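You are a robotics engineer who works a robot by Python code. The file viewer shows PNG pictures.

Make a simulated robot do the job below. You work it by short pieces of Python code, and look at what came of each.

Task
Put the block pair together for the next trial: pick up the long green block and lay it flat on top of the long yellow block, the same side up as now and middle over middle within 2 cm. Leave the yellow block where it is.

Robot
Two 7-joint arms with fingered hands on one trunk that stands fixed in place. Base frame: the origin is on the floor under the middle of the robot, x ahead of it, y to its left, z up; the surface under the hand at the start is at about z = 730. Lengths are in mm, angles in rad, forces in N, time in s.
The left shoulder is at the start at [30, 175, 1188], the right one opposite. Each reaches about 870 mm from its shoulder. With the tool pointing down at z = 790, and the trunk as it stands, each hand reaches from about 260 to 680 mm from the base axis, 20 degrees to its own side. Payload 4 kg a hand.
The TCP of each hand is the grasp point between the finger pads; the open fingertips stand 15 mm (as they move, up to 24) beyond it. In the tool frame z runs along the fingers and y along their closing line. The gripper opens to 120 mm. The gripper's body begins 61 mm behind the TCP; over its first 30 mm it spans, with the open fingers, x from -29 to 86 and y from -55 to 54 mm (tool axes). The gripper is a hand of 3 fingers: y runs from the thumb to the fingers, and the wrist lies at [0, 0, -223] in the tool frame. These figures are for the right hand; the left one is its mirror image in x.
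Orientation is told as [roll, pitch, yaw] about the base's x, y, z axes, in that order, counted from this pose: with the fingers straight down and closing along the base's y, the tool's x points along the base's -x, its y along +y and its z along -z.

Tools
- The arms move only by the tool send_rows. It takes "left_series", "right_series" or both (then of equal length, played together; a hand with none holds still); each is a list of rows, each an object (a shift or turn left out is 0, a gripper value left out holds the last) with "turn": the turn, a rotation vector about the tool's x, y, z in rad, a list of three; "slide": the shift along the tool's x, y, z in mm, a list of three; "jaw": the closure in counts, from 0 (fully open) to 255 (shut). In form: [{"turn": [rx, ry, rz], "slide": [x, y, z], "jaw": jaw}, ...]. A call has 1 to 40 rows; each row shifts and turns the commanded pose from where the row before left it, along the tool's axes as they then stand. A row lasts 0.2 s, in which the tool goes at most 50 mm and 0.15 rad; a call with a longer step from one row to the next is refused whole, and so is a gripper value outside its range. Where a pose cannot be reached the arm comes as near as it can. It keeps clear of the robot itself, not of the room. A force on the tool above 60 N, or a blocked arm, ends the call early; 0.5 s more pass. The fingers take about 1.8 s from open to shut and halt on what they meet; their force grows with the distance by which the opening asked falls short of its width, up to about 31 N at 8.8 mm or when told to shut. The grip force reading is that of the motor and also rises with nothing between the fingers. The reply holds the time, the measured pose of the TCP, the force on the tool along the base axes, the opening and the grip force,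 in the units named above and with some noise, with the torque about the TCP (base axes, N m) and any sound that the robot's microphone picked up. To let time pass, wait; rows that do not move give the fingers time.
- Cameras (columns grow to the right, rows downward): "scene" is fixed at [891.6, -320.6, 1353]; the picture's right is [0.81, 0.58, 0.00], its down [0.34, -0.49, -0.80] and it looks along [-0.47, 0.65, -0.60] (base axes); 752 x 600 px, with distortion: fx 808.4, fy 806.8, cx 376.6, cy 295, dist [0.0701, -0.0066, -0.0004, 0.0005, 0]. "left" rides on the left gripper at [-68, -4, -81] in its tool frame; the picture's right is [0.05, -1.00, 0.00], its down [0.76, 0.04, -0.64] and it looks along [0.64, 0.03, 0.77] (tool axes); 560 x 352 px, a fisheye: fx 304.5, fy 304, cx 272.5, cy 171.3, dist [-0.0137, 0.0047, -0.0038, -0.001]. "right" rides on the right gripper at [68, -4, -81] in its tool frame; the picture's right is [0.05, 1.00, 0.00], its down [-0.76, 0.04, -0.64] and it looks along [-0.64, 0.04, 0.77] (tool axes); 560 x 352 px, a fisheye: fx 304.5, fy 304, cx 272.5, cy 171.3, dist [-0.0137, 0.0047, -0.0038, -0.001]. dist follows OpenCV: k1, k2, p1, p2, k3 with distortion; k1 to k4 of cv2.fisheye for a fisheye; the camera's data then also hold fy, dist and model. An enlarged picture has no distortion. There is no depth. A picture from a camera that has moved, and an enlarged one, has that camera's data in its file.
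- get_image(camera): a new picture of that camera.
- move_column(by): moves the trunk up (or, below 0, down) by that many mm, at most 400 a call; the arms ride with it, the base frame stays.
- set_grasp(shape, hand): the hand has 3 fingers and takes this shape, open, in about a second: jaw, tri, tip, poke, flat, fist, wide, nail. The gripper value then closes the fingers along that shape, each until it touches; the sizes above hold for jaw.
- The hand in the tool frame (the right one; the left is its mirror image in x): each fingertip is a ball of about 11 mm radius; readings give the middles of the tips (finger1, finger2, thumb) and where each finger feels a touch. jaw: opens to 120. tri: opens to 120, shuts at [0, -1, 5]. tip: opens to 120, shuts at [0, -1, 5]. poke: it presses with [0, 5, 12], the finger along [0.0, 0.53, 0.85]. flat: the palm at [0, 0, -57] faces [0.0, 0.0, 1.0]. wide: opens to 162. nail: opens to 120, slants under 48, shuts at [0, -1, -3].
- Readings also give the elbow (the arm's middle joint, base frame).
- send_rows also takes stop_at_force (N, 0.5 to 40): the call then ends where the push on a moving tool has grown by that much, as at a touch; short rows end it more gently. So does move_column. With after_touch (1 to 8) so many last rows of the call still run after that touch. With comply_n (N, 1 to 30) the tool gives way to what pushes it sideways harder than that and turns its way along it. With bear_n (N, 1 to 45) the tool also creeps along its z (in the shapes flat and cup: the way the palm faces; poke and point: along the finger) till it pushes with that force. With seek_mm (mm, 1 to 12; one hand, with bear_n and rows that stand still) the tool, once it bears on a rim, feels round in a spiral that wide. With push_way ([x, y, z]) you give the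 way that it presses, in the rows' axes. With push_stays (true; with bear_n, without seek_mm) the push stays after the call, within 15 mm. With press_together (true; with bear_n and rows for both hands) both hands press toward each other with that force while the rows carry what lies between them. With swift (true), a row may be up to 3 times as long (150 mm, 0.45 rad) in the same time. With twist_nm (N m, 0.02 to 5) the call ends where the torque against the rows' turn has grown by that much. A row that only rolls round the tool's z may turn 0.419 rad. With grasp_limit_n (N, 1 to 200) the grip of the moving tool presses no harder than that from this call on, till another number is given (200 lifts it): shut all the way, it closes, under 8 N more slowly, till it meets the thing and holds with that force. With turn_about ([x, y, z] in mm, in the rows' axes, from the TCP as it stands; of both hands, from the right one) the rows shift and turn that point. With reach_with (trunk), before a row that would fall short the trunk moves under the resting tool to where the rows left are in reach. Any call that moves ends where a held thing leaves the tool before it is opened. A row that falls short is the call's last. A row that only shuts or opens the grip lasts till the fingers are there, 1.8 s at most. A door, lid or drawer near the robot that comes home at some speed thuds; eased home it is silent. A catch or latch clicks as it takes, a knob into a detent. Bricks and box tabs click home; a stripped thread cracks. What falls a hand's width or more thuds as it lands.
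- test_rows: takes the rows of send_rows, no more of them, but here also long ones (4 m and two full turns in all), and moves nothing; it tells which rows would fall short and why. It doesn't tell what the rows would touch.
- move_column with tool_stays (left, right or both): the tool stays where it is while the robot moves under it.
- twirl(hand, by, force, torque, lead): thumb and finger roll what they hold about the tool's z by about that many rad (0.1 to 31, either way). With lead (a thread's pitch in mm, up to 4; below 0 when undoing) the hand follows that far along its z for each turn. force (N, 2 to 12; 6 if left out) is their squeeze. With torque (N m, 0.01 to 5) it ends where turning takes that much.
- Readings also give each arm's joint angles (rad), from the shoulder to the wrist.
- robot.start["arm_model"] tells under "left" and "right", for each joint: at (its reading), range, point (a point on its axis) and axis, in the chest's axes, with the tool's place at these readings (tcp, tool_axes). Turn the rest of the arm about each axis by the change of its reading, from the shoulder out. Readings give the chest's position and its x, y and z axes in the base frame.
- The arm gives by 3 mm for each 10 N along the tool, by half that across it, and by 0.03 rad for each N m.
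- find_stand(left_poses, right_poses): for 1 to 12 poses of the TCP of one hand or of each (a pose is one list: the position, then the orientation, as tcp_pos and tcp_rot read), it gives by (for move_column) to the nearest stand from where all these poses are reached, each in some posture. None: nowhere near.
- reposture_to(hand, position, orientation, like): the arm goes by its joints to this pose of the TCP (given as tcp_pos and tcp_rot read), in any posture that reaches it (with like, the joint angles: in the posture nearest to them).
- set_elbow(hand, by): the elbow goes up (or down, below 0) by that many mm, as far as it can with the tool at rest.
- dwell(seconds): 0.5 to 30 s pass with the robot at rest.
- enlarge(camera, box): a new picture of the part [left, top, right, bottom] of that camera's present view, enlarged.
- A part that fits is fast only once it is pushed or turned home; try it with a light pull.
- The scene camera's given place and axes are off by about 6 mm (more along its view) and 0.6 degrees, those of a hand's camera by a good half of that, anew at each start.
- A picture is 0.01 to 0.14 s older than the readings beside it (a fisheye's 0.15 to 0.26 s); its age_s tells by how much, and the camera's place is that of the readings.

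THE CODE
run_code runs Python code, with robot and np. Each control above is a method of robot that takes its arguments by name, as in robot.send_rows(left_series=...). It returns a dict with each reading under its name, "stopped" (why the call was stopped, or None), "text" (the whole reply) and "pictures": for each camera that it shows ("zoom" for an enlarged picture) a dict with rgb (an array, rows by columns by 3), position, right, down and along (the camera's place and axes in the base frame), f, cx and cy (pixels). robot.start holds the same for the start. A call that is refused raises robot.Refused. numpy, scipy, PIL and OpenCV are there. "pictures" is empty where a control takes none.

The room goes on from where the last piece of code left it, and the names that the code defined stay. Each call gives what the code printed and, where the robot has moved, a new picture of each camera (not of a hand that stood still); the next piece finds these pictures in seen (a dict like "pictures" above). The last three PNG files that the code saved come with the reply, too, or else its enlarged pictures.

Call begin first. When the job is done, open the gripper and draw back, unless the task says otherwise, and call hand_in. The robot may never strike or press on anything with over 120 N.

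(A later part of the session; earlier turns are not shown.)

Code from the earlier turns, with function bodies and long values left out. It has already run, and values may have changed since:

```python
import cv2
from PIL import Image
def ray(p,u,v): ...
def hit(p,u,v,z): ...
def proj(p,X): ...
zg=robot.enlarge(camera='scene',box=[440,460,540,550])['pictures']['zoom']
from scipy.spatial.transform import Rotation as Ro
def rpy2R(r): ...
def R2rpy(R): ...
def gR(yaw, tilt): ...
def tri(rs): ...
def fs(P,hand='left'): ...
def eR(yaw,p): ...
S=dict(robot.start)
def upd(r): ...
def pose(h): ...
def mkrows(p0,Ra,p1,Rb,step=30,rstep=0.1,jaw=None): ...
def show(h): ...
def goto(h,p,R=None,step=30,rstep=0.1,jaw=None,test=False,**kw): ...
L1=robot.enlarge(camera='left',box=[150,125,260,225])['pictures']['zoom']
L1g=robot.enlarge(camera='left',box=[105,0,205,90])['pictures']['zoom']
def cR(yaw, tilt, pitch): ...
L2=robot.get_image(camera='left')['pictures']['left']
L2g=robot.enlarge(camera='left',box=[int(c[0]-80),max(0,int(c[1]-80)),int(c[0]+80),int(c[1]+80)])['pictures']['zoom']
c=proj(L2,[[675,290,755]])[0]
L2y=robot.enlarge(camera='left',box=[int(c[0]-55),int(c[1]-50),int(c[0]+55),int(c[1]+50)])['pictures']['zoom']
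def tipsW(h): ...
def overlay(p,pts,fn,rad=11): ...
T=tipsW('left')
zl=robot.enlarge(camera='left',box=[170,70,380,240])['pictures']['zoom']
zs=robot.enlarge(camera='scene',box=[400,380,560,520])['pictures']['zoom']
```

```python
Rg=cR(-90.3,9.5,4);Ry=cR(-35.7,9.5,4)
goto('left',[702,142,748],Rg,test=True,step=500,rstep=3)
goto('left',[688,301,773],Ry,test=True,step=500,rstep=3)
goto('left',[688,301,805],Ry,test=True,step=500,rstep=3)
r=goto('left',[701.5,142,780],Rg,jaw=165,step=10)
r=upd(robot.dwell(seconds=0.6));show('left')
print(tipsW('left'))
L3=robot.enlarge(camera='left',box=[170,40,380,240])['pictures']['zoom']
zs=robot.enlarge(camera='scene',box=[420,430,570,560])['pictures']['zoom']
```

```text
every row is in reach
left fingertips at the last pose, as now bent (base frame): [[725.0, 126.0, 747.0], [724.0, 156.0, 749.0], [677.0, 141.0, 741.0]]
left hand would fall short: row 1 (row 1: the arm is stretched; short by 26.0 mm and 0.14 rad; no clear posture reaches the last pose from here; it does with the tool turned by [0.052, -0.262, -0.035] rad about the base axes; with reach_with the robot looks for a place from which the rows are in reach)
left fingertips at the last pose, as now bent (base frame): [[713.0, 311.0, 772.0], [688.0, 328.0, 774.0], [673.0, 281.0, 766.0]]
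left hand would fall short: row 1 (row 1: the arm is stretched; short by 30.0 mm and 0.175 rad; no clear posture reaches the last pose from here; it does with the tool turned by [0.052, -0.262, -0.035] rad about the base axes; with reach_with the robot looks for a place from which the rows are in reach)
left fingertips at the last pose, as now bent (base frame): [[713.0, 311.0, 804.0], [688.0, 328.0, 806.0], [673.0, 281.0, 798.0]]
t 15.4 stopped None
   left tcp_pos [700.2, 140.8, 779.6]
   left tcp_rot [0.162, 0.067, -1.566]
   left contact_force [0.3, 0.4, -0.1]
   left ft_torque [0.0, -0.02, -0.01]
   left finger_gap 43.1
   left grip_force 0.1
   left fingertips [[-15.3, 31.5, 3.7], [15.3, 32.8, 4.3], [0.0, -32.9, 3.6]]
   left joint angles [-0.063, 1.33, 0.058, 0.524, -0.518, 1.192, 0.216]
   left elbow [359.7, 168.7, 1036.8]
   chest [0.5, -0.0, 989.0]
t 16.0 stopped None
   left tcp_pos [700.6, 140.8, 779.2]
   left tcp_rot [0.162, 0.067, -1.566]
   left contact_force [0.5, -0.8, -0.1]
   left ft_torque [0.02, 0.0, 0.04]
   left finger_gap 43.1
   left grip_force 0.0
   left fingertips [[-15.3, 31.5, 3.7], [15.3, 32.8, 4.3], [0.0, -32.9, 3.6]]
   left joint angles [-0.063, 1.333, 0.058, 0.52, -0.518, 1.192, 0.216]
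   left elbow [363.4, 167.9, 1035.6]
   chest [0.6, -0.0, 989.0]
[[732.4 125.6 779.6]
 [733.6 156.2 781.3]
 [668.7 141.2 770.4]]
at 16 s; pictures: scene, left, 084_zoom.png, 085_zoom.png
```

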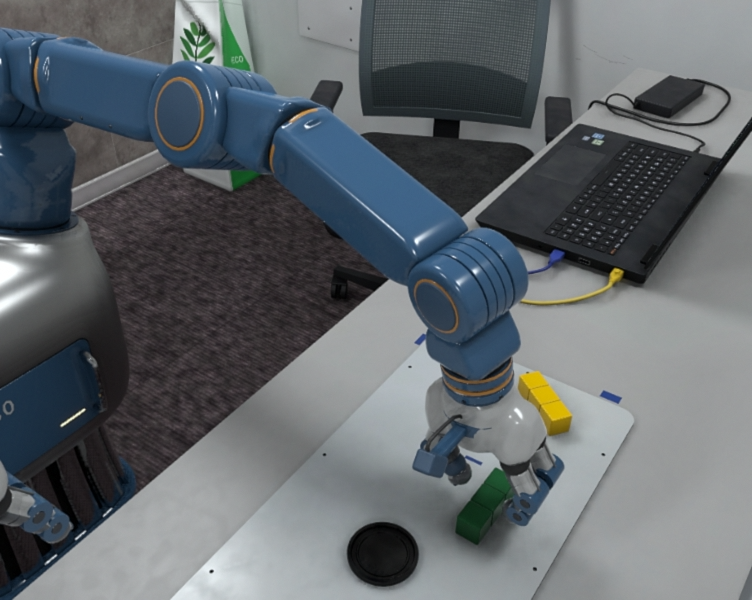

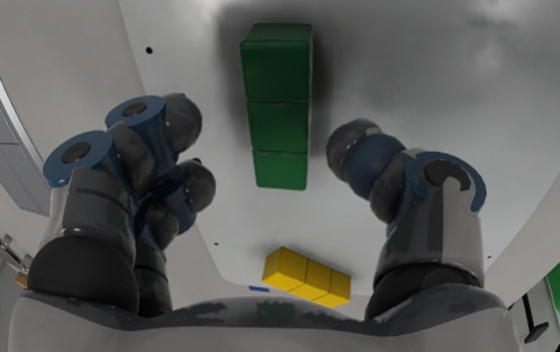

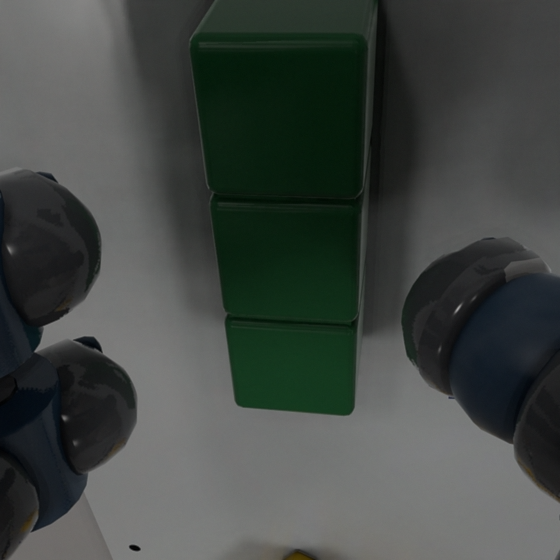

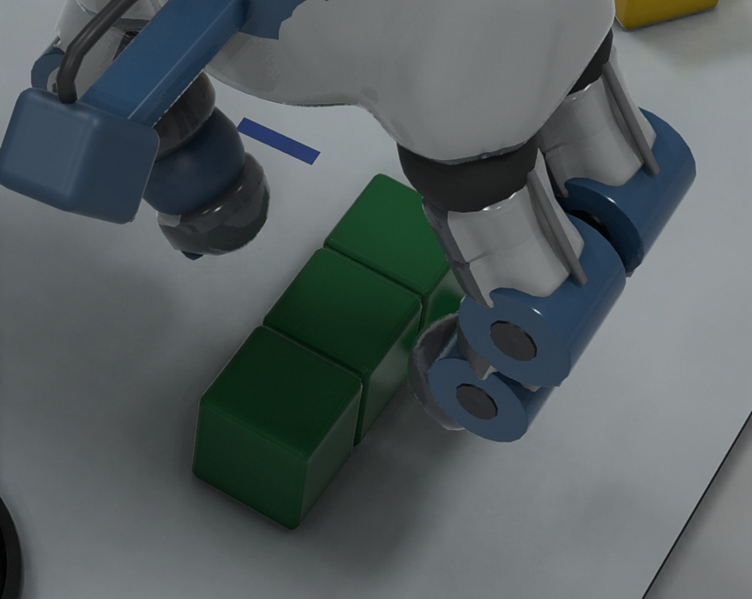

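```python
for t,pp in [(9.5,-3),(9.5,-4),(9.5,-5),(9,-5)]:
    Ry=cR(-35.7,t,pp);print(t,pp)
    goto('left',[688,302,773],Ry,test=True,step=500,rstep=3)
    goto('left',[688,302,805],Ry,test=True,step=500,rstep=3)
for a,b in [((132,119),(190,36)),((288,117),(366,35)),((307,513),(354,416)),((190,508),(235,407))]:
    print(tri([ray(L2g,*a),ray(L3,*b)]),hit(L3,*b,753))
```

```text
9.5 -3
every row is in reach
left fingertips at the last pose, as now bent (base frame): [[719.0, 320.0, 776.0], [695.0, 337.0, 774.0], [669.0, 276.0, 765.0]]
every row is in reach
left fingertips at the last pose, as now bent (base frame): [[719.0, 320.0, 808.0], [695.0, 337.0, 807.0], [669.0, 276.0, 798.0]]
9.5 -4
every row is in reach
left fingertips at the last pose, as now bent (base frame): [[719.0, 320.0, 776.0], [695.0, 337.0, 774.0], [669.0, 276.0, 765.0]]
every row is in reach
left fingertips at the last pose, as now bent (base frame): [[719.0, 319.0, 808.0], [695.0, 337.0, 806.0], [669.0, 276.0, 798.0]]
9.5 -5
every row is in reach
left fingertips at the last pose, as now bent (base frame): [[719.0, 319.0, 777.0], [695.0, 337.0, 774.0], [670.0, 276.0, 765.0]]
every row is in reach
left fingertips at the last pose, as now bent (base frame): [[719.0, 319.0, 809.0], [695.0, 337.0, 806.0], [669.0, 276.0, 798.0]]
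9 -5
every row is in reach
left fingertips at the last pose, as now bent (base frame): [[719.0, 319.0, 776.0], [695.0, 337.0, 774.0], [669.0, 276.0, 766.0]]
every row is in reach
left fingertips at the last pose, as now bent (base frame): [[719.0, 319.0, 808.0], [695.0, 337.0, 806.0], [669.0, 276.0, 798.0]]
(array([714.1, 102.7, 755.2]), [0.2878034243978949, 0.2878034243980187]) [715.  103.6 753. ]
(array([690.7, 104.3, 750. ]), [0.38046353629627033, 0.38046353629639773]) [690.8 103.6 753. ]
(array([690.5, 176.4, 755.2]), [0.26119796475725304, 0.2611979647573085]) [690.9 179.  753. ]
(array([715. , 176.5, 755.2]), [0.28968775066730307, 0.2896877506673518]) [715.9 179.1 753. ]
at 16 s; pictures: scene
```

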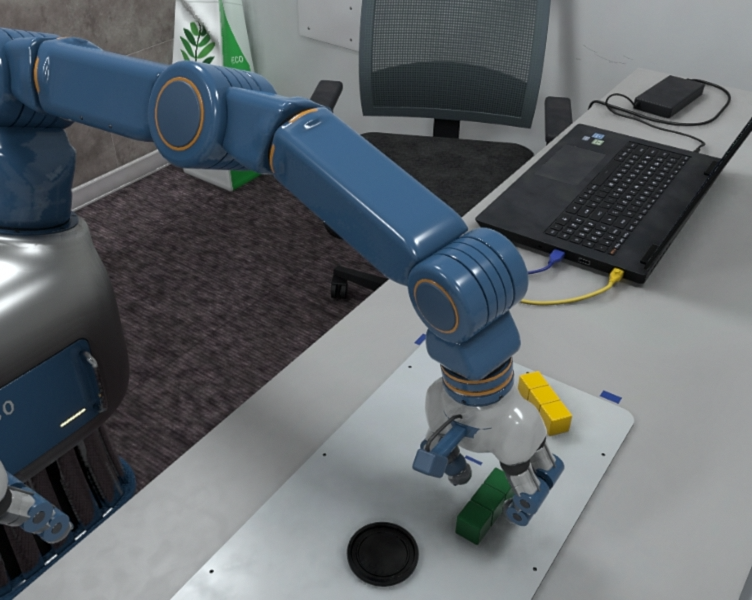

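```python
Rg=cR(-90.4,9.3,-3.5);Ry=cR(-35.7,9.3,-3.5)
r=goto('left',[702,142,780],Rg,step=10,rstep=0.04)
r=goto('left',[702,142,760],Rg,step=3,stop_at_force=3)
print(tipsW('left'))
L4=robot.enlarge(camera='left',box=[170,40,380,240])['pictures']['zoom']
zs=robot.enlarge(camera='scene',box=[420,430,570,560])['pictures']['zoom']
```

```text
t 17.1 stopped None
   left tcp_pos [704.4, 141.9, 780.8]
   left tcp_rot [0.164, -0.059, -1.586]
   left contact_force [-0.4, 0.6, 0.7]
   left ft_torque [0.02, -0.01, 0.0]
   left finger_gap 43.1
   left grip_force 0.0
   left fingertips [[-15.3, 31.5, 3.7], [15.3, 32.8, 4.3], [0.0, -32.9, 3.6]]
   left joint angles [0.0, 1.316, 0.131, 0.524, -0.452, 1.175, 0.133]
   left elbow [359.0, 188.9, 1037.7]
   chest [0.7, 0.1, 988.9]
t 19.0 stopped None
   left tcp_pos [700.2, 141.8, 760.1]
   left tcp_rot [0.165, -0.06, -1.587]
   left contact_force [0.1, -0.4, 0.1]
   left ft_torque [0.0, 0.0, 0.0]
   left finger_gap 43.1
   left grip_force 0.1
   left fingertips [[-15.3, 31.5, 3.7], [15.3, 32.8, 4.3], [0.0, -32.9, 3.6]]
   left joint angles [0.012, 1.319, 0.124, 0.583, -0.456, 1.114, 0.147]
   left elbow [360.6, 188.9, 1034.5]
   chest [0.6, -0.0, 989.0]
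[[731.6 126.1 762.5]
 [733.5 156.6 760.3]
 [668.3 141.8 751.2]]
at 19 s; pictures: scene, left, 098_zoom.png, 099_zoom.png
```

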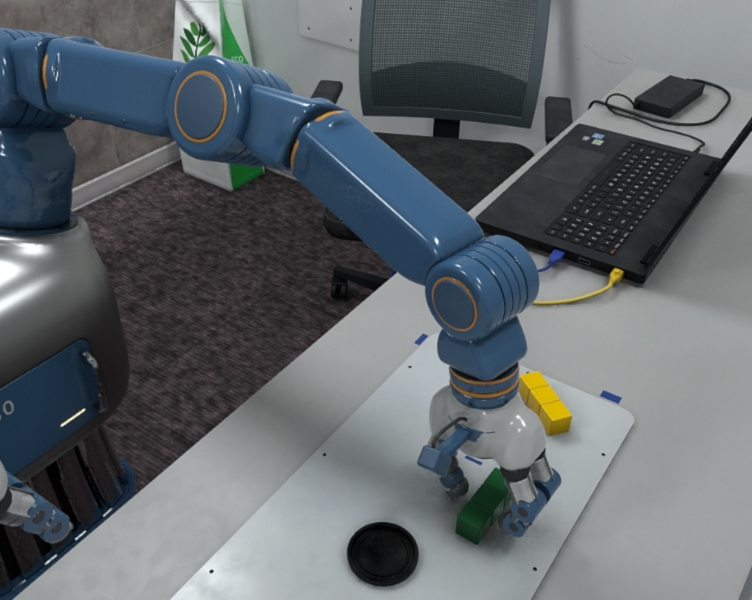

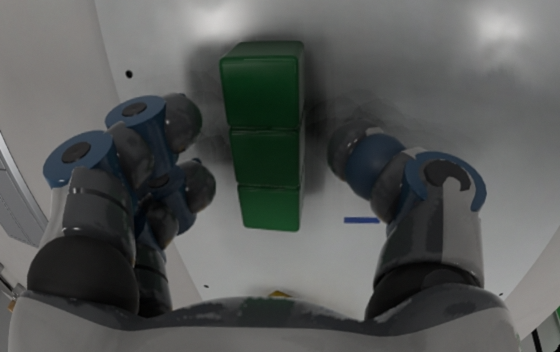

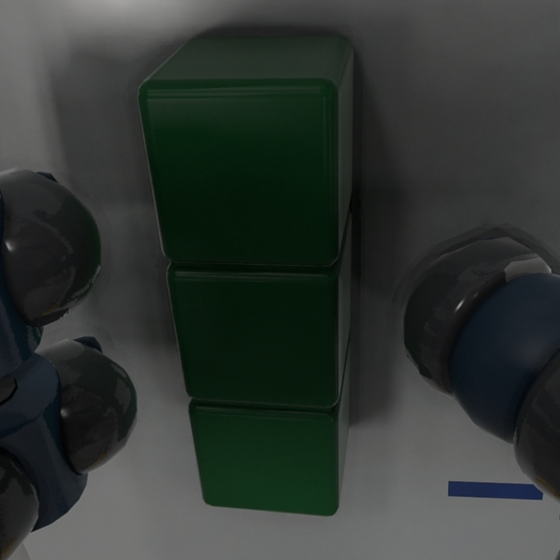

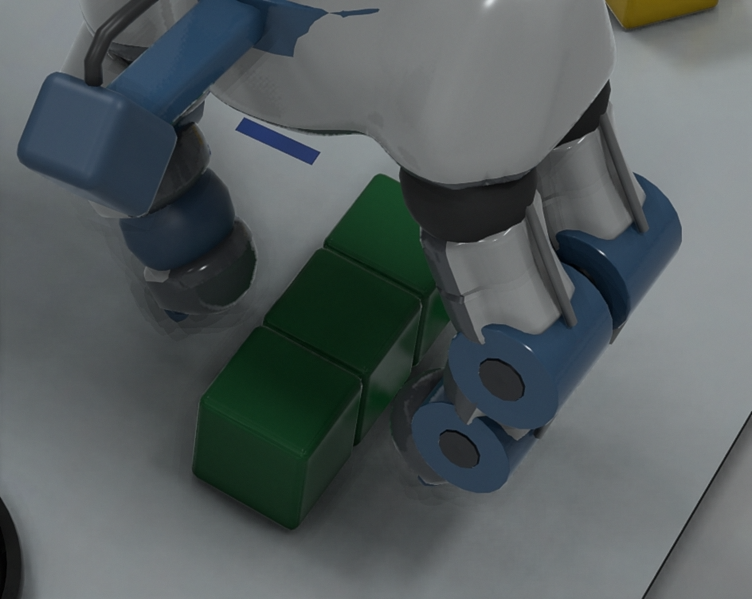

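```python
r=goto('left',[701.5,142,746],cR(-90,9.3,-3.5),step=1,stop_at_force=2)
print(r['text'])
print(tipsW('left'))
L5=robot.enlarge(camera='left',box=[170,40,380,260])['pictures']['zoom']
zs=robot.enlarge(camera='scene',box=[420,430,570,560])['pictures']['zoom']
```

```text
t 20.5 stopped stopped in row 5 (left hand): the force on the tool changed by as much as was asked; the commanded pose now lies on the row's line, as far along as the tool got
   left tcp_pos [702.3, 142.9, 756.7]
   left tcp_rot [0.163, -0.06, -1.587]
   left contact_force [0.0, -0.5, 1.3]
   left ft_torque [-0.02, 0.05, -0.01]
   left finger_gap 43.5
   left grip_force 0.2
   left fingertips [[-15.3, 31.5, 3.7], [15.3, 32.8, 4.3], [0.0, -32.9, 3.6]]
   left joint angles [0.012, 1.333, 0.124, 0.562, -0.454, 1.121, 0.141]
   left elbow [361.1, 188.8, 1029.4]
   chest [0.5, -0.0, 989.0]
clock: 20.5
left_tcp_pos: [702.3, 142.9, 756.7]
left_tcp_rot: [0.163, -0.06, -1.587]
left_contact_force: [0.0, -0.5, 1.3]
left_ft_torque: [-0.02, 0.05, -0.01]
left_finger_gap: 43.5
left_grip_force: 0.2
left_shape: jaw
left_fingertips: [[-15.3, 31.5, 3.7], [15.3, 32.8, 4.3], [0.0, -32.9, 3.6]]
left_touch: [-, -, [7.6, -33.8, 16.9]]
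left_joint angles: [0.012, 1.333, 0.124, 0.562, -0.454, 1.121, 0.141]
left_elbow: [361.1, 188.8, 1029.4]
right_tcp_pos: [468.3, -222.2, 861.9]
right_tcp_rot: [0.001, -0.001, 0.002]
right_contact_force: [-0.5, 0.6, 0.4]
right_ft_torque: [-0.02, -0.02, -0.04]
right_finger_gap: 120.2
right_grip_force: 0.1
right_shape: jaw
right_fingertips: [[15.1, 70.0, 4.3], [-15.2, 69.9, 5.2], [0.2, -71.9, 3.2]]
right_joint angles: [0.129, 0.476, 0.133, 1.815, -0.525, 0.922, -1.246]
right_elbow: [211.9, -290.9, 1243.3]
left joints allow a turn about the tool's z of: [3.142, -2.967]
trunk travel left (down, up): [-51.0, 489.0]
chest position: [0.5, -0.0, 989.0]
chest axes: [[1.0, 0.0, -0.0004], [0.0, 1.0, 0.0], [0.0004, 0.0, 1.0]]
stopped in row 5 (left hand): the force on the tool changed by as much as was asked; the commanded pose now lies on the row's line, as far along as the tool got
[[733.7 127.2 759.1]
 [735.6 157.7 756.9]
 [670.4 142.9 747.8]]
at 21 s; pictures: scene, 102_zoom.png, 103_zoom.png
```

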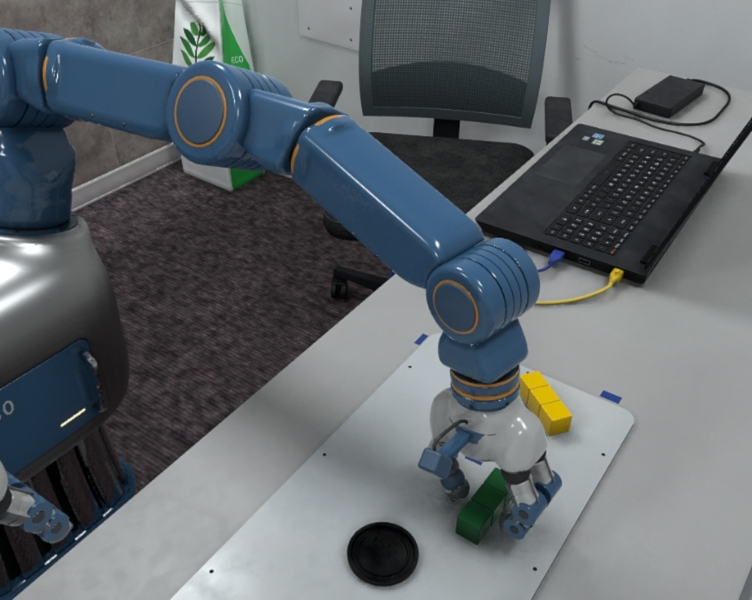

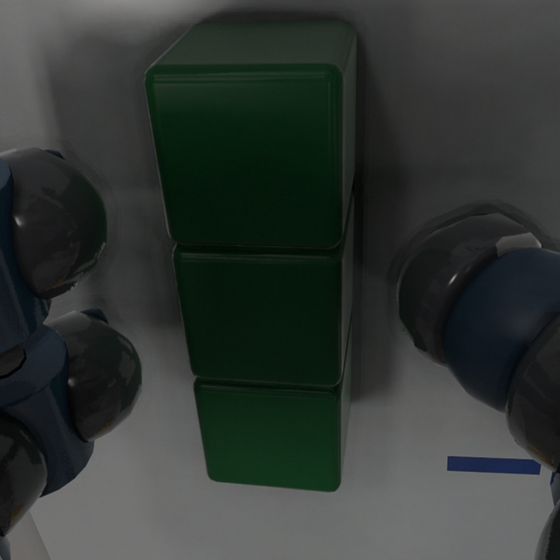

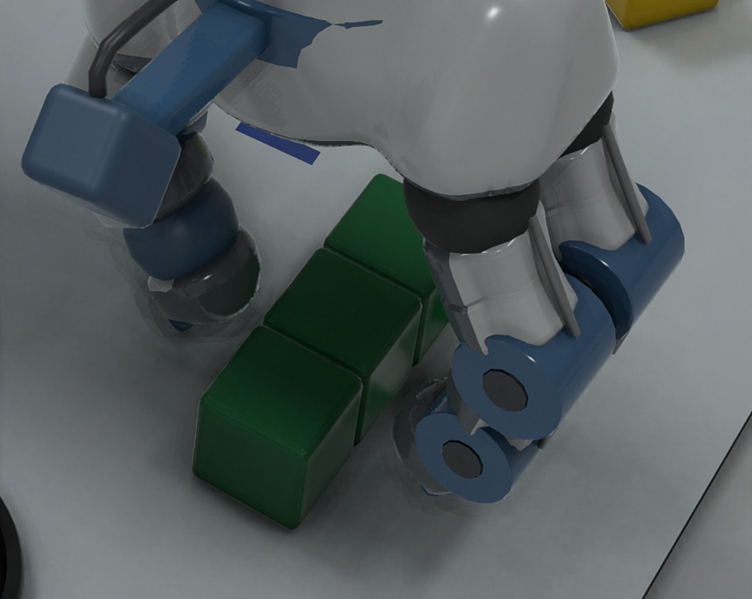

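```python
def nudge(h,d,n=1,jaw=None,**kw):
    p,R=pose(h)
    rows=[{'slide':[float(a) for a in R.T@np.array(d,float)/n]} for i in range(n)]
    if jaw is not None:
        for q in rows:q['jaw']=jaw
    r=upd(robot.send_rows(**{h+'_series':rows},**kw));show(h);print('   touch',r.get(h+'_touch'));return r
r=nudge('left',[0,0,1.2])
r=upd(robot.send_rows(left_series=[{'jaw':187},{},{}]));show('left')
r=nudge('left',[0,0,-5],n=8,stop_at_force=1.5)
print(tipsW('left'))
L6=robot.enlarge(camera='left',box=[170,40,380,260])['pictures']['zoom']
zs=robot.enlarge(camera='scene',box=[420,440,560,560])['pictures']['zoom']
```

```text
t 21.2 stopped None
   left tcp_pos [700.9, 142.1, 757.2]
   left tcp_rot [0.165, -0.06, -1.587]
   left contact_force [0.2, 0.3, -0.2]
   left ft_torque [0.0, 0.03, 0.01]
   left finger_gap 43.5
   left grip_force 0.1
   left fingertips [[-15.3, 31.5, 3.7], [15.3, 32.8, 4.3], [0.0, -32.9, 3.6]]
   left joint angles [0.01, 1.332, 0.124, 0.56, -0.454, 1.122, 0.141]
   left elbow [361.1, 188.8, 1029.4]
   chest [0.6, -0.0, 988.9]
   touch None
t 22.3 stopped None
   left tcp_pos [701.0, 142.1, 757.3]
   left tcp_rot [0.165, -0.06, -1.587]
   left contact_force [-0.4, -0.2, 0.0]
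   left ft_torque [0.04, 0.04, -0.01]
   left finger_gap 32.3
   left grip_force 0.0
   left fingertips [[-14.5, 25.7, 6.0], [14.8, 26.2, 5.1], [-0.5, -27.2, 2.9]]
   left joint angles [0.012, 1.33, 0.124, 0.562, -0.454, 1.122, 0.141]
   left elbow [361.1, 188.8, 1029.4]
   chest [0.6, -0.0, 989.0]
t 24.1 stopped stopped in row 6 (left hand): the force on the tool changed by as much as was asked; the commanded pose now lies on the row's line, as far along as the tool got
   left tcp_pos [700.1, 143.7, 755.0]
   left tcp_rot [0.163, -0.06, -1.587]
   left contact_force [0.9, -0.9, 2.3]
   left ft_torque [0.04, 0.05, -0.02]
   left finger_gap 32.1
   left grip_force 0.0
   left fingertips [[-15.0, 27.6, 4.6], [15.7, 26.9, 5.3], [0.1, -28.0, 3.2]]
   left joint angles [0.014, 1.335, 0.124, 0.56, -0.454, 1.119, 0.141]
   left elbow [361.6, 189.2, 1028.9]
   chest [0.5, -0.0, 989.0]
   touch [None, None, [7.0, -28.7, 16.7]]
[[727.8 128.3 755.8]
 [727.8 158.9 753.2]
 [673.  143.8 747.3]]
at 24 s; pictures: scene, left, 108_zoom.png, 109_zoom.png
```

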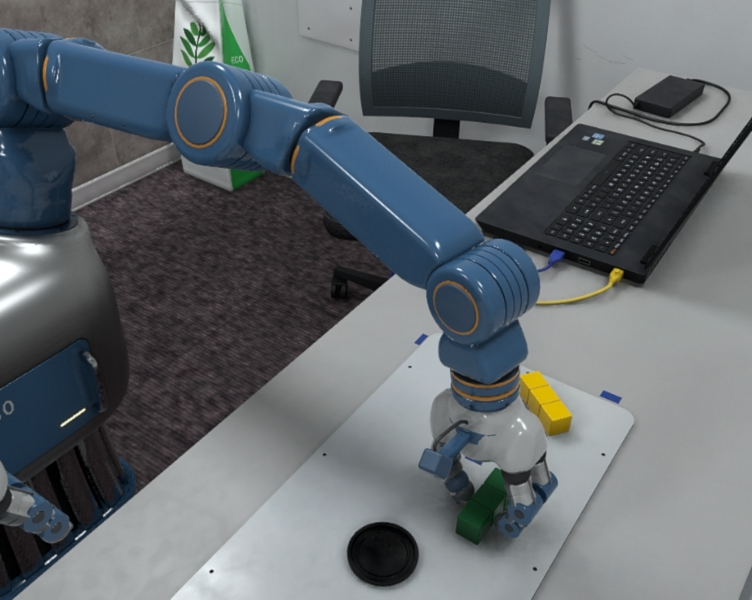

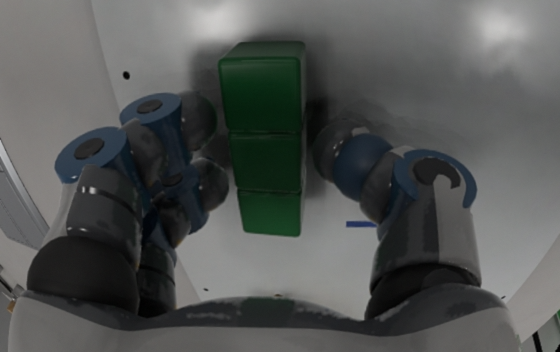

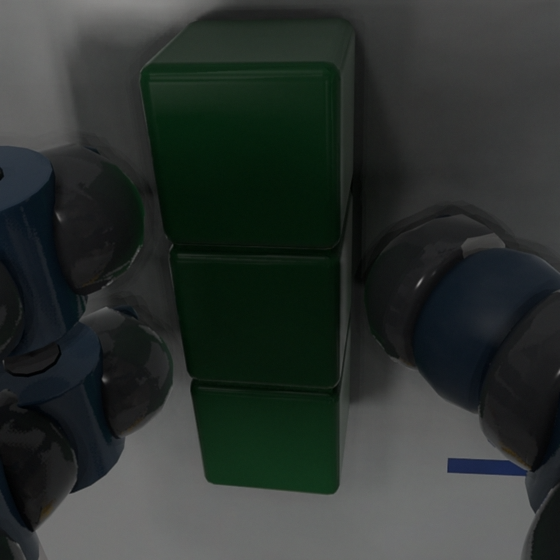

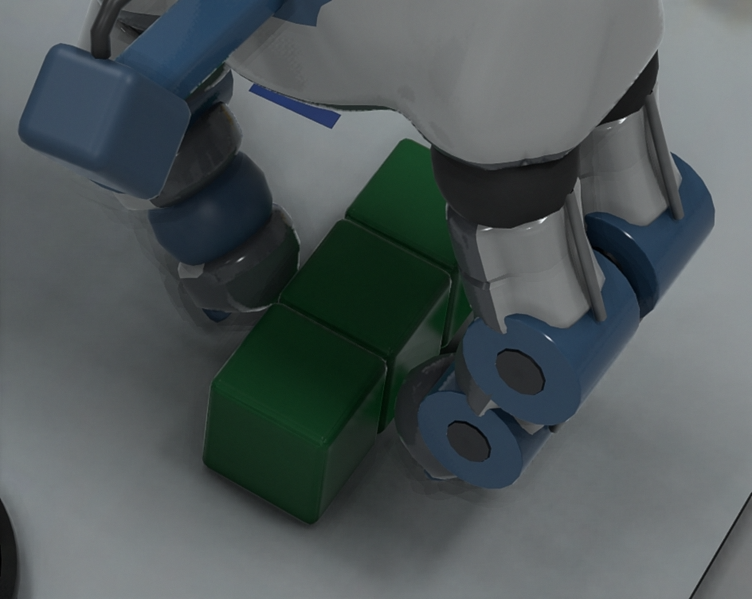

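```python
r=nudge('left',[0.5,0,0.8])
r=upd(robot.send_rows(left_series=[{'jaw':255},{},{},{}],grasp_limit_n=6));show('left');print(r.get('left_touch'))
r=upd(robot.dwell(seconds=1));show('left');print(r.get('left_touch'))
print(tipsW('left'))
L7=robot.enlarge(camera='left',box=[170,40,380,260])['pictures']['zoom']
zs=robot.enlarge(camera='scene',box=[420,440,560,560])['pictures']['zoom']
```

```text
t 24.8 stopped None
   left tcp_pos [701.1, 142.9, 756.1]
   left tcp_rot [0.165, -0.06, -1.587]
   left contact_force [-0.6, 0.1, -0.2]
   left ft_torque [-0.02, 0.04, 0.02]
   left finger_gap 32.0
   left grip_force 0.1
   left fingertips [[-15.0, 27.6, 4.6], [15.7, 26.9, 5.3], [0.1, -28.0, 3.2]]
   left joint angles [0.012, 1.333, 0.124, 0.56, -0.454, 1.121, 0.141]
   left elbow [361.6, 189.2, 1028.9]
   chest [0.6, -0.0, 989.0]
   touch None
t 26.4 stopped None
   left tcp_pos [701.2, 143.0, 756.0]
   left tcp_rot [0.165, -0.06, -1.587]
   left contact_force [0.1, 0.4, 0.9]
   left ft_torque [0.0, -0.01, -0.02]
   left finger_gap 20.4
   left grip_force 5.7
   left fingertips [[-15.5, 20.7, 5.2], [14.6, 19.8, 5.7], [-0.1, -22.3, 3.0]]
   left joint angles [0.012, 1.333, 0.124, 0.56, -0.454, 1.121, 0.141]
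   left elbow [361.6, 189.2, 1028.9]
   chest [0.6, -0.0, 989.0]
[[-15.0, 12.3, 4.2], [15.1, 11.2, 3.8], [0.1, -13.8, 5.1]]
t 27.4 stopped None
   left tcp_pos [701.2, 143.0, 756.0]
   left tcp_rot [0.165, -0.06, -1.587]
   left contact_force [-0.3, 0.5, 0.0]
   left ft_torque [-0.03, -0.02, 0.0]
   left finger_gap 20.4
   left grip_force 6.1
   left fingertips [[-15.5, 20.7, 5.2], [14.6, 19.8, 5.7], [-0.1, -22.3, 3.0]]
   left joint angles [0.012, 1.333, 0.124, 0.56, -0.454, 1.121, 0.141]
   left elbow [361.6, 189.2, 1028.9]
   chest [0.6, -0.0, 989.0]
[[-14.9, 12.2, 4.1], [15.6, 11.4, 5.0], [0.0, -13.3, 5.2]]
[[722.2 127.1 755.2]
 [721.9 157.1 752.8]
 [679.7 142.9 749.4]]
at 27 s; pictures: scene, left, 114_zoom.png, 115_zoom.png
```

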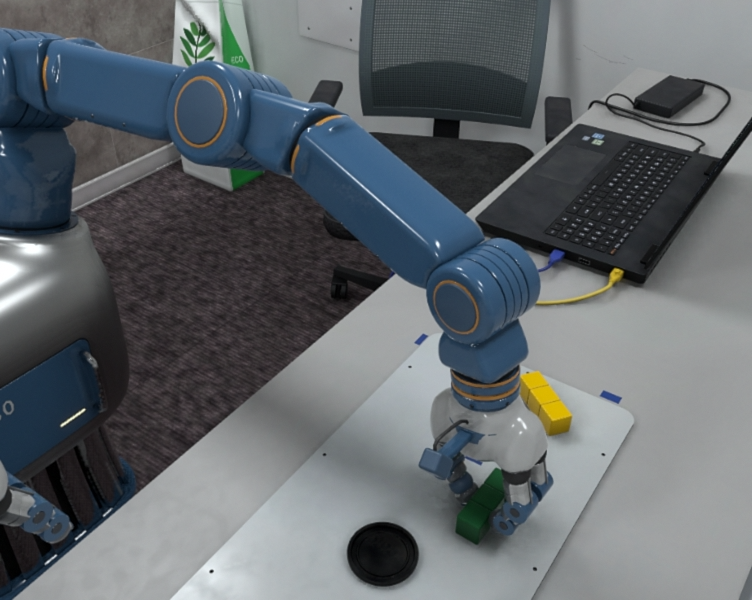

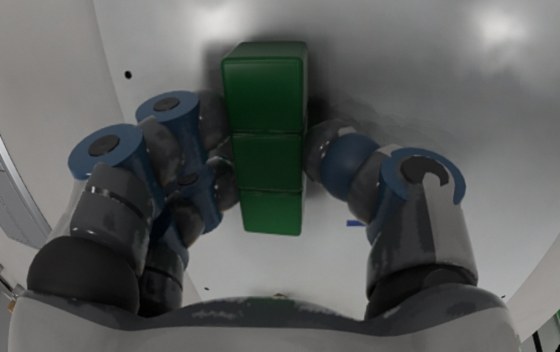

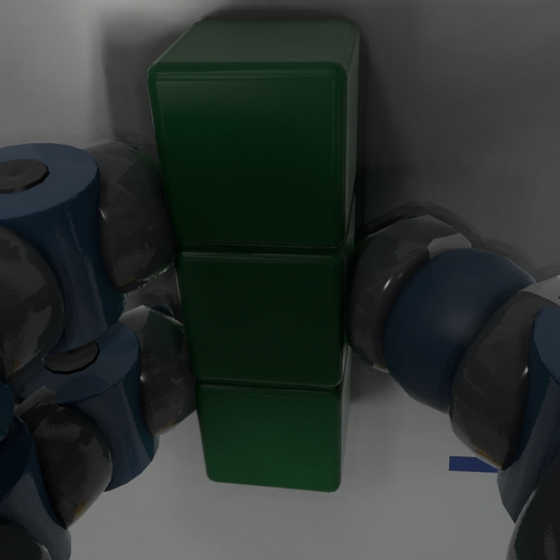

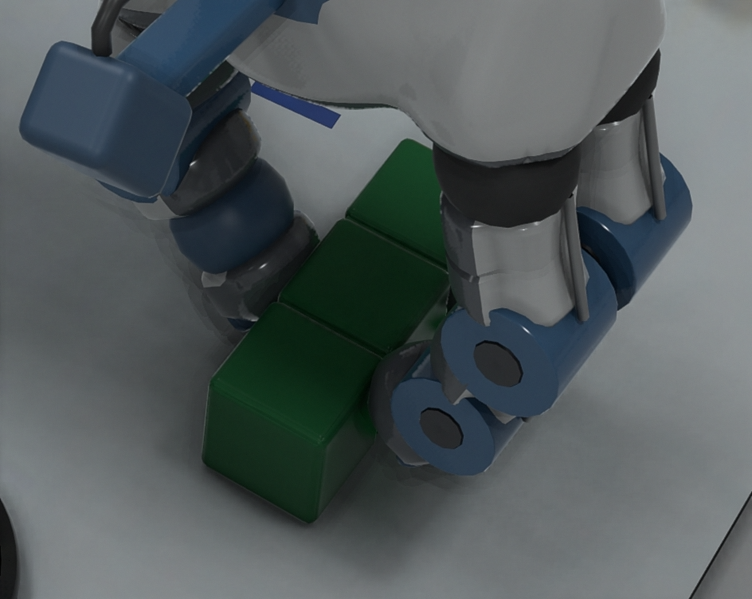

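```python
Pgrasp,Rgrasp=pose('left')
r=nudge('left',[0,0,10],n=4)
r=upd(robot.dwell(seconds=1.5));show('left');print(r.get('left_touch'))
L8=robot.enlarge(camera='left',box=[170,40,380,260])['pictures']['zoom']
zs=robot.enlarge(camera='scene',box=[420,440,560,560])['pictures']['zoom']
```

```text
t 28.8 stopped None
   left tcp_pos [700.4, 142.6, 766.8]
   left tcp_rot [0.165, -0.06, -1.587]
   left contact_force [0.1, -0.2, -1.1]
   left ft_torque [0.01, -0.01, -0.01]
   left finger_gap 20.4
   left grip_force 6.3
   left fingertips [[-15.5, 20.7, 5.2], [14.6, 19.8, 5.7], [-0.1, -22.3, 3.0]]
   left joint angles [0.007, 1.314, 0.124, 0.565, -0.45, 1.133, 0.143]
   left elbow [361.1, 188.4, 1036.4]
   chest [0.7, -0.0, 989.0]
   touch [[-14.8, 12.5, 3.8], [14.5, 11.8, 4.2], [0.5, -13.6, 5.2]]
t 30.3 stopped None
   left tcp_pos [700.3, 142.9, 766.6]
   left tcp_rot [0.165, -0.06, -1.587]
   left contact_force [0.6, 0.0, -0.7]
   left ft_torque [0.02, 0.0, -0.01]
   left finger_gap 20.4
   left grip_force 6.3
   left fingertips [[-15.5, 20.7, 5.2], [14.6, 19.8, 5.7], [-0.1, -22.3, 3.0]]
   left joint angles [0.007, 1.314, 0.124, 0.567, -0.45, 1.133, 0.143]
   left elbow [361.1, 188.4, 1036.4]
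   chest [0.6, -0.0, 989.0]
[[-15.1, 12.2, 4.0], [15.0, 12.7, 4.6], [-0.1, -14.0, 4.7]]
at 30 s; pictures: scene, left, 119_zoom.png, 120_zoom.png
```

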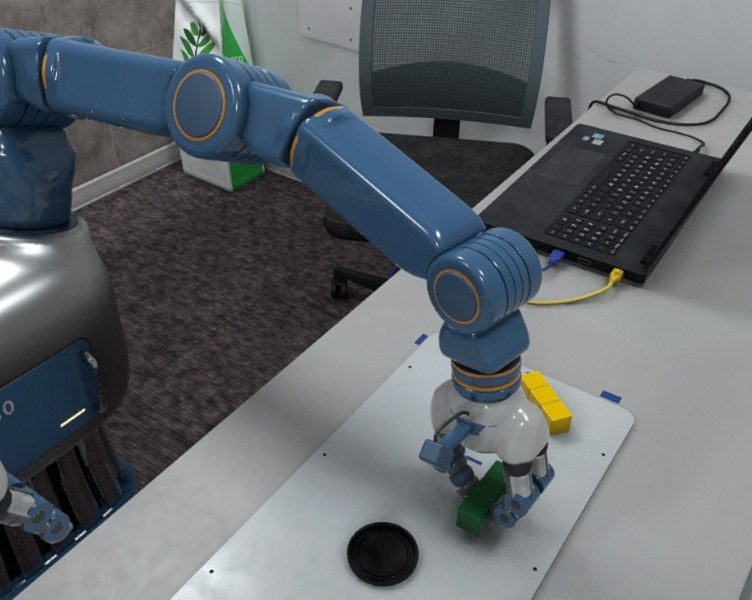

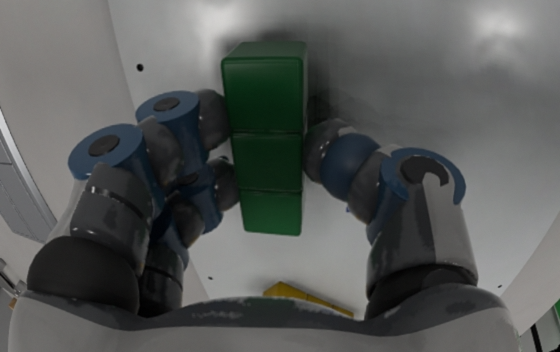

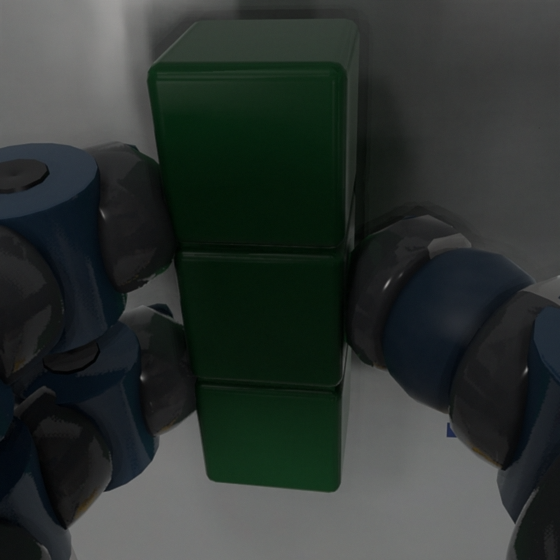

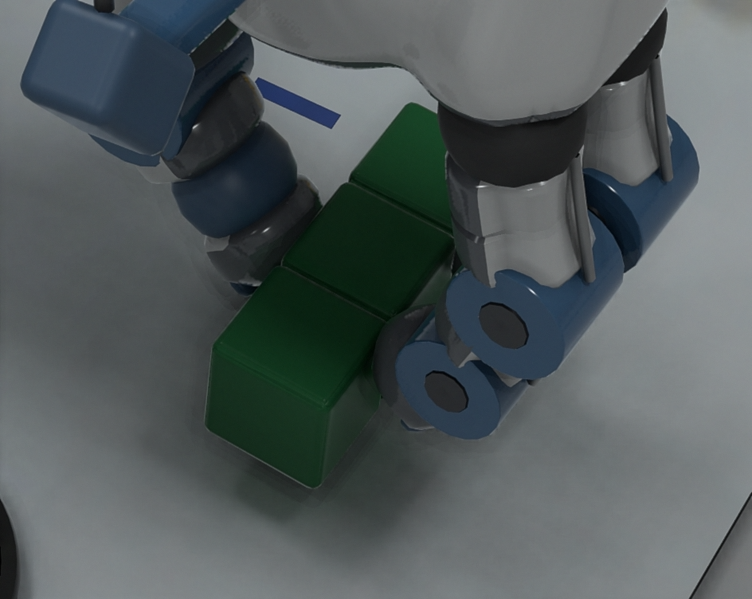

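```python
G=np.array([hit(L7,*q,753) for q in [(147,62),(346,61),(338,492),(206,483)]]);print(G,G.mean(0))
ax=(G[2]+G[3]-G[0]-G[1]);ga=np.degrees(np.arctan2(ax[1],ax[0]));print('green axis',ga)
dyaw=144.3-ga
Rz=lambda a:Ro.from_euler('z',a,degrees=True).as_matrix()
Rp=Rz(dyaw)@Rgrasp
r=goto('left',[695,143,808],Rgrasp,step=8)
r=goto('left',[672,225,808],Rz(dyaw/2)@Rgrasp,step=12,rstep=0.07)
print(r.get('left_touch'))
goto('left',[685,303,802],Rp,step=12,rstep=0.07,test=True)
r=goto('left',[685,303,802],Rp,step=12,rstep=0.07)
r=upd(robot.dwell(seconds=0.6));show('left');print(r.get('left_touch'))
L9=robot.enlarge(camera='left',box=[170,0,380,260])['pictures']['zoom']
zs=robot.enlarge(camera='scene',box=[470,320,610,450])['pictures']['zoom']
```

```text
[[715.1 103.  753. ]
 [690.5 103.2 753. ]
 [691.7 179.  753. ]
 [716.7 179.8 753. ]] [703.5 141.2 753. ]
green axis 88.98288392837317
t 31.9 stopped None
   left tcp_pos [696.0, 142.7, 807.9]
   left tcp_rot [0.165, -0.06, -1.587]
   left contact_force [-0.1, -0.2, -0.1]
   left ft_torque [0.01, 0.0, 0.01]
   left finger_gap 20.4
   left grip_force 6.2
   left fingertips [[-15.5, 20.7, 5.2], [14.6, 19.8, 5.7], [-0.1, -22.3, 3.0]]
   left joint angles [-0.012, 1.222, 0.122, 0.632, -0.443, 1.168, 0.157]
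   left elbow [356.3, 195.2, 1069.9]
   chest [0.6, -0.0, 989.0]
t 34.0 stopped stopped in row 8 (left hand): the held thing left the tool; the commanded pose is now the measured one
   left tcp_pos [673.0, 218.2, 808.8]
   left tcp_rot [0.162, -0.06, -1.133]
   left contact_force [-0.4, 0.0, -1.1]
   left ft_torque [0.01, -0.03, 0.01]
   left finger_gap 10.2
   left grip_force 0.0
   left fingertips [[-14.9, 15.9, 4.5], [14.9, 15.3, 4.5], [-1.3, -18.0, 2.7]]
   left joint angles [0.04, 1.056, -0.003, 0.899, -0.41, 1.025, 0.557]
   left elbow [338.9, 232.4, 1107.1]
   chest [0.6, -0.1, 988.9]
None
every row is in reach
left fingertips at the last pose, as now bent (base frame): [[707.0, 308.0, 797.0], [682.0, 324.0, 795.0], [677.0, 292.0, 795.0]]
t 36.5 stopped None
   left tcp_pos [684.7, 304.7, 800.4]
   left tcp_rot [0.162, -0.062, -0.623]
   left contact_force [1.1, 0.4, -0.9]
   left ft_torque [0.0, -0.01, -0.02]
   left finger_gap 0.0
   left grip_force 6.4
   left fingertips [[-16.7, 4.6, 6.4], [15.6, 5.0, 4.9], [-0.1, -7.3, 3.5]]
   left joint angles [0.112, 1.183, -0.113, 0.593, -0.337, 1.168, 0.888]
   left elbow [347.6, 246.6, 1063.3]
   chest [0.7, -0.0, 988.9]
t 37.1 stopped None
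   left tcp_pos [684.6, 304.6, 800.8]
   left tcp_rot [0.164, -0.062, -0.623]
   left contact_force [0.1, 0.2, -0.6]
   left ft_torque [0.01, -0.03, 0.0]
   left finger_gap 0.0
   left grip_force 6.6
   left fingertips [[-16.7, 4.6, 6.4], [15.6, 3.9, 4.8], [-0.1, -7.3, 3.5]]
   left joint angles [0.112, 1.182, -0.113, 0.597, -0.339, 1.166, 0.888]
   left elbow [347.6, 246.6, 1063.3]
   chest [0.6, -0.0, 989.0]
None
at 38 s; pictures: scene, left, 127_zoom.png, 128_zoom.png
```

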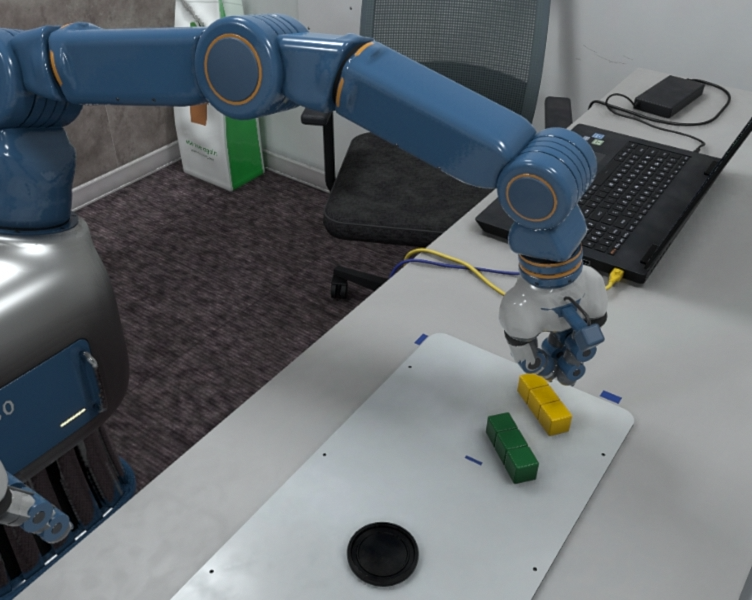

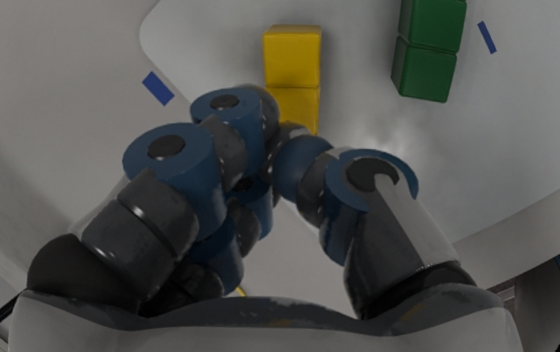

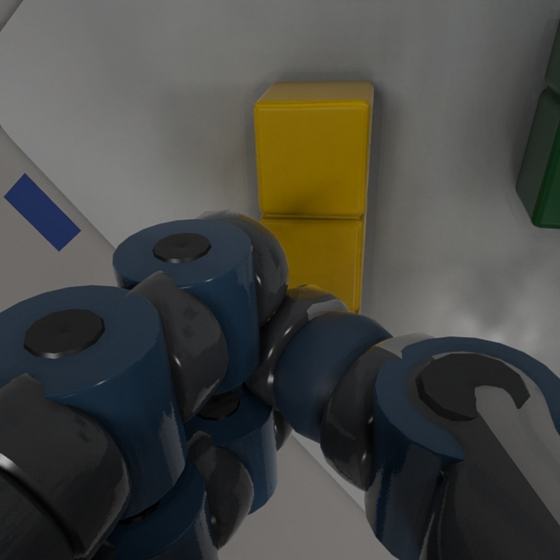

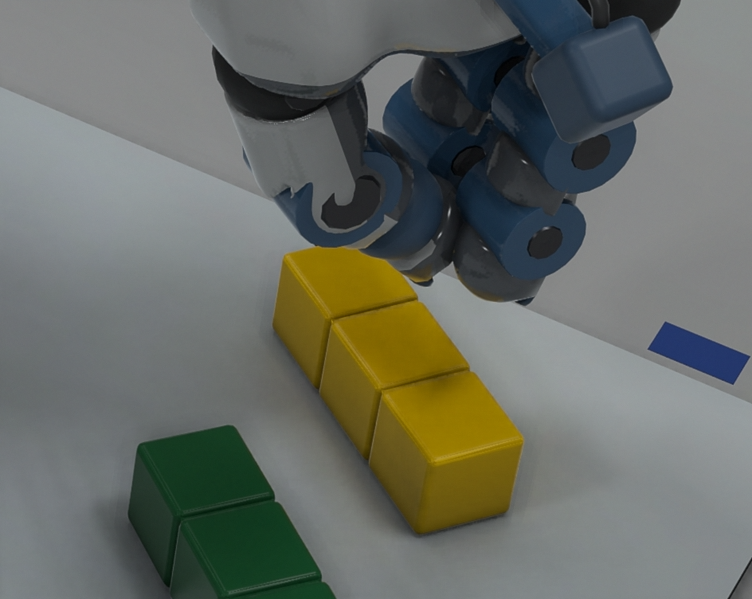

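```python
r=goto('left',[665,235,835],cR(-45,9,-3.5),jaw=60,step=12,rstep=0.07)
r=upd(robot.dwell(seconds=1.5));show('left')
zg2=robot.enlarge(camera='scene',box=[465,402,565,492])['pictures']['zoom']
M1=robot.get_image(camera='left')['pictures']['left']
c=proj(M1,[[680,225,745]])[0]
M1g=robot.enlarge(camera='left',box=[int(c[0]-80),max(0,int(c[1]-80)),int(c[0]+80),int(c[1]+80)])['pictures']['zoom']
```

```text
t 41.5 stopped None
   left tcp_pos [665.1, 235.6, 835.3]
   left tcp_rot [0.16, -0.06, -0.792]
   left contact_force [0.3, -0.4, -1.1]
   left ft_torque [-0.04, 0.0, 0.01]
   left finger_gap 90.9
   left grip_force 0.2
   left fingertips [[-13.9, 56.1, 4.9], [14.8, 56.1, 4.2], [0.0, -58.0, 3.2]]
   left joint angles [-0.014, 1.009, -0.103, 0.909, -0.37, 1.073, 0.874]
   left elbow [329.2, 224.3, 1124.8]
   chest [0.5, 0.1, 989.0]
t 43.0 stopped None
   left tcp_pos [665.1, 235.9, 835.1]
   left tcp_rot [0.159, -0.06, -0.792]
   left contact_force [-1.2, 0.2, 0.4]
   left ft_torque [0.0, -0.02, 0.02]
   left finger_gap 90.9
   left grip_force 0.1
   left fingertips [[-13.9, 56.1, 4.9], [14.8, 56.1, 4.2], [0.0, -58.0, 3.2]]
   left joint angles [-0.012, 1.011, -0.103, 0.908, -0.368, 1.075, 0.874]
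   left elbow [329.2, 224.3, 1124.8]
   chest [0.6, -0.0, 989.0]
at 43 s; pictures: scene, left, 132_zoom.png, 134_zoom.png
```

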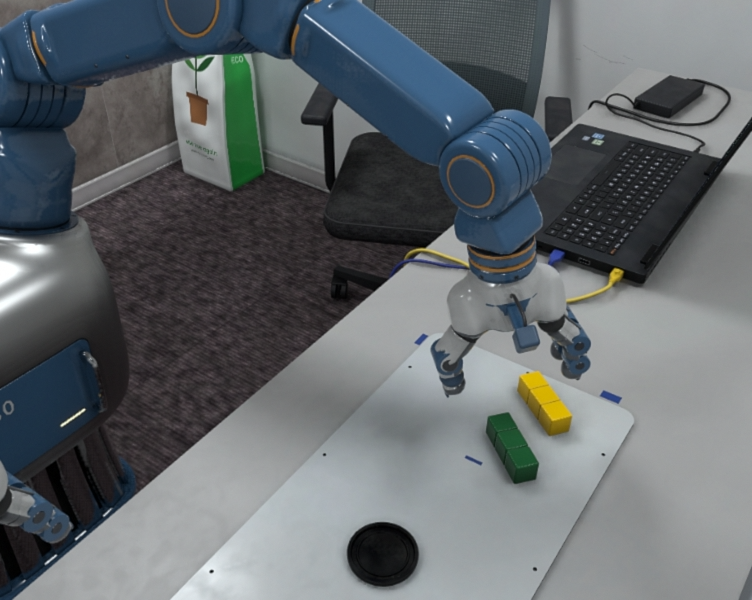

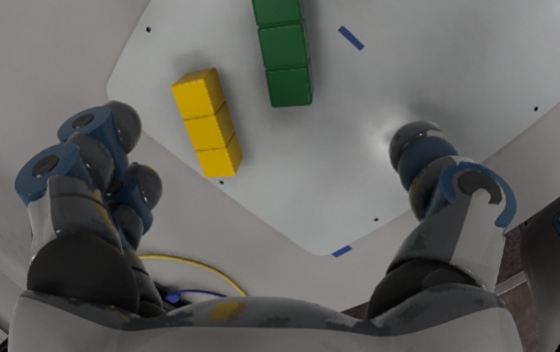

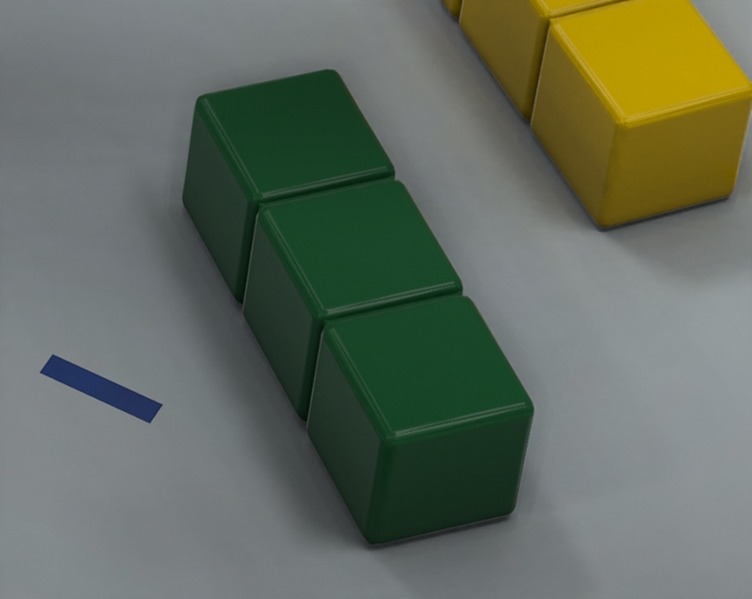

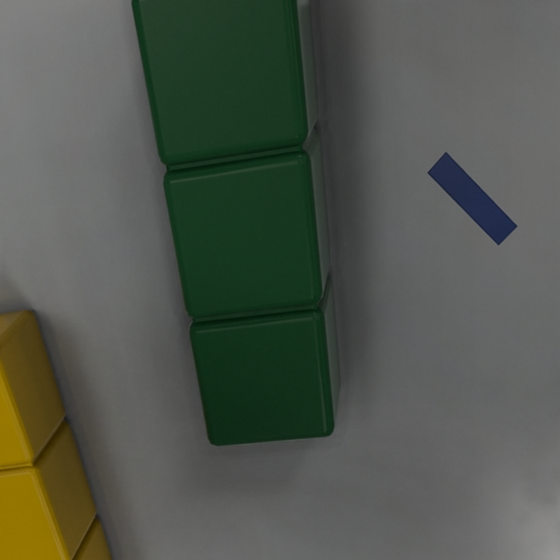

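```python
for nm,p,pts in [('before',zg,[(153,375),(305,462),(559,123),(413,48)]),('after',zg2,[(385,441),(536,407),(334,67),(196,97)])]:
    G=np.array([hit(p,*q,755) for q in pts]);ax=G[2]+G[3]-G[0]-G[1];print(nm,G.mean(0),np.degrees(np.arctan2(ax[1],ax[0])))
def rect(p,pts,W=200,H=600):
    Hm=cv2.getPerspectiveTransform(np.float32(pts),np.float32([[0,0],[W,0],[W,H],[0,H]]))
    return cv2.warpPerspective(p['rgb'],Hm,(W,H),flags=cv2.INTER_CUBIC)
def enh(im,s=14,k=14):
    g=im[...,1].astype(np.float32);g=cv2.GaussianBlur(g,(0,0),1.5)
    d=g-cv2.medianBlur(im[...,1],51).astype(np.float32)
    return np.clip(128+k*d,0,255).astype(np.uint8)
ims=[rect(zg,[(305,462),(153,375),(413,48),(559,123)]),rect(L2g,[(132,119),(288,117),(307,513),(190,508)]),rect(L3,[(190,36),(366,35),(354,416),(235,407)]),rect(L7,[(147,62),(346,61),(338,492),(206,483)]),rect(zg2,[(536,407),(385,441),(196,97),(334,67)]),rect(M1g,[(129,-20),(296,-35),(335,437),(209,447)])]
Image.fromarray(np.hstack([enh(i) for i in ims])).save('cmp.png')
Image.fromarray(np.hstack([np.clip(i*2.2,0,255).astype(np.uint8) for i in ims])).save('cmp2.png')
```

```text
before [689.7 140.6 755. ] 89.51519810516828
after [674.5 218.7 755. ] 141.45227331279057
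at 43 s; pictures: cmp.png, cmp2.png
```

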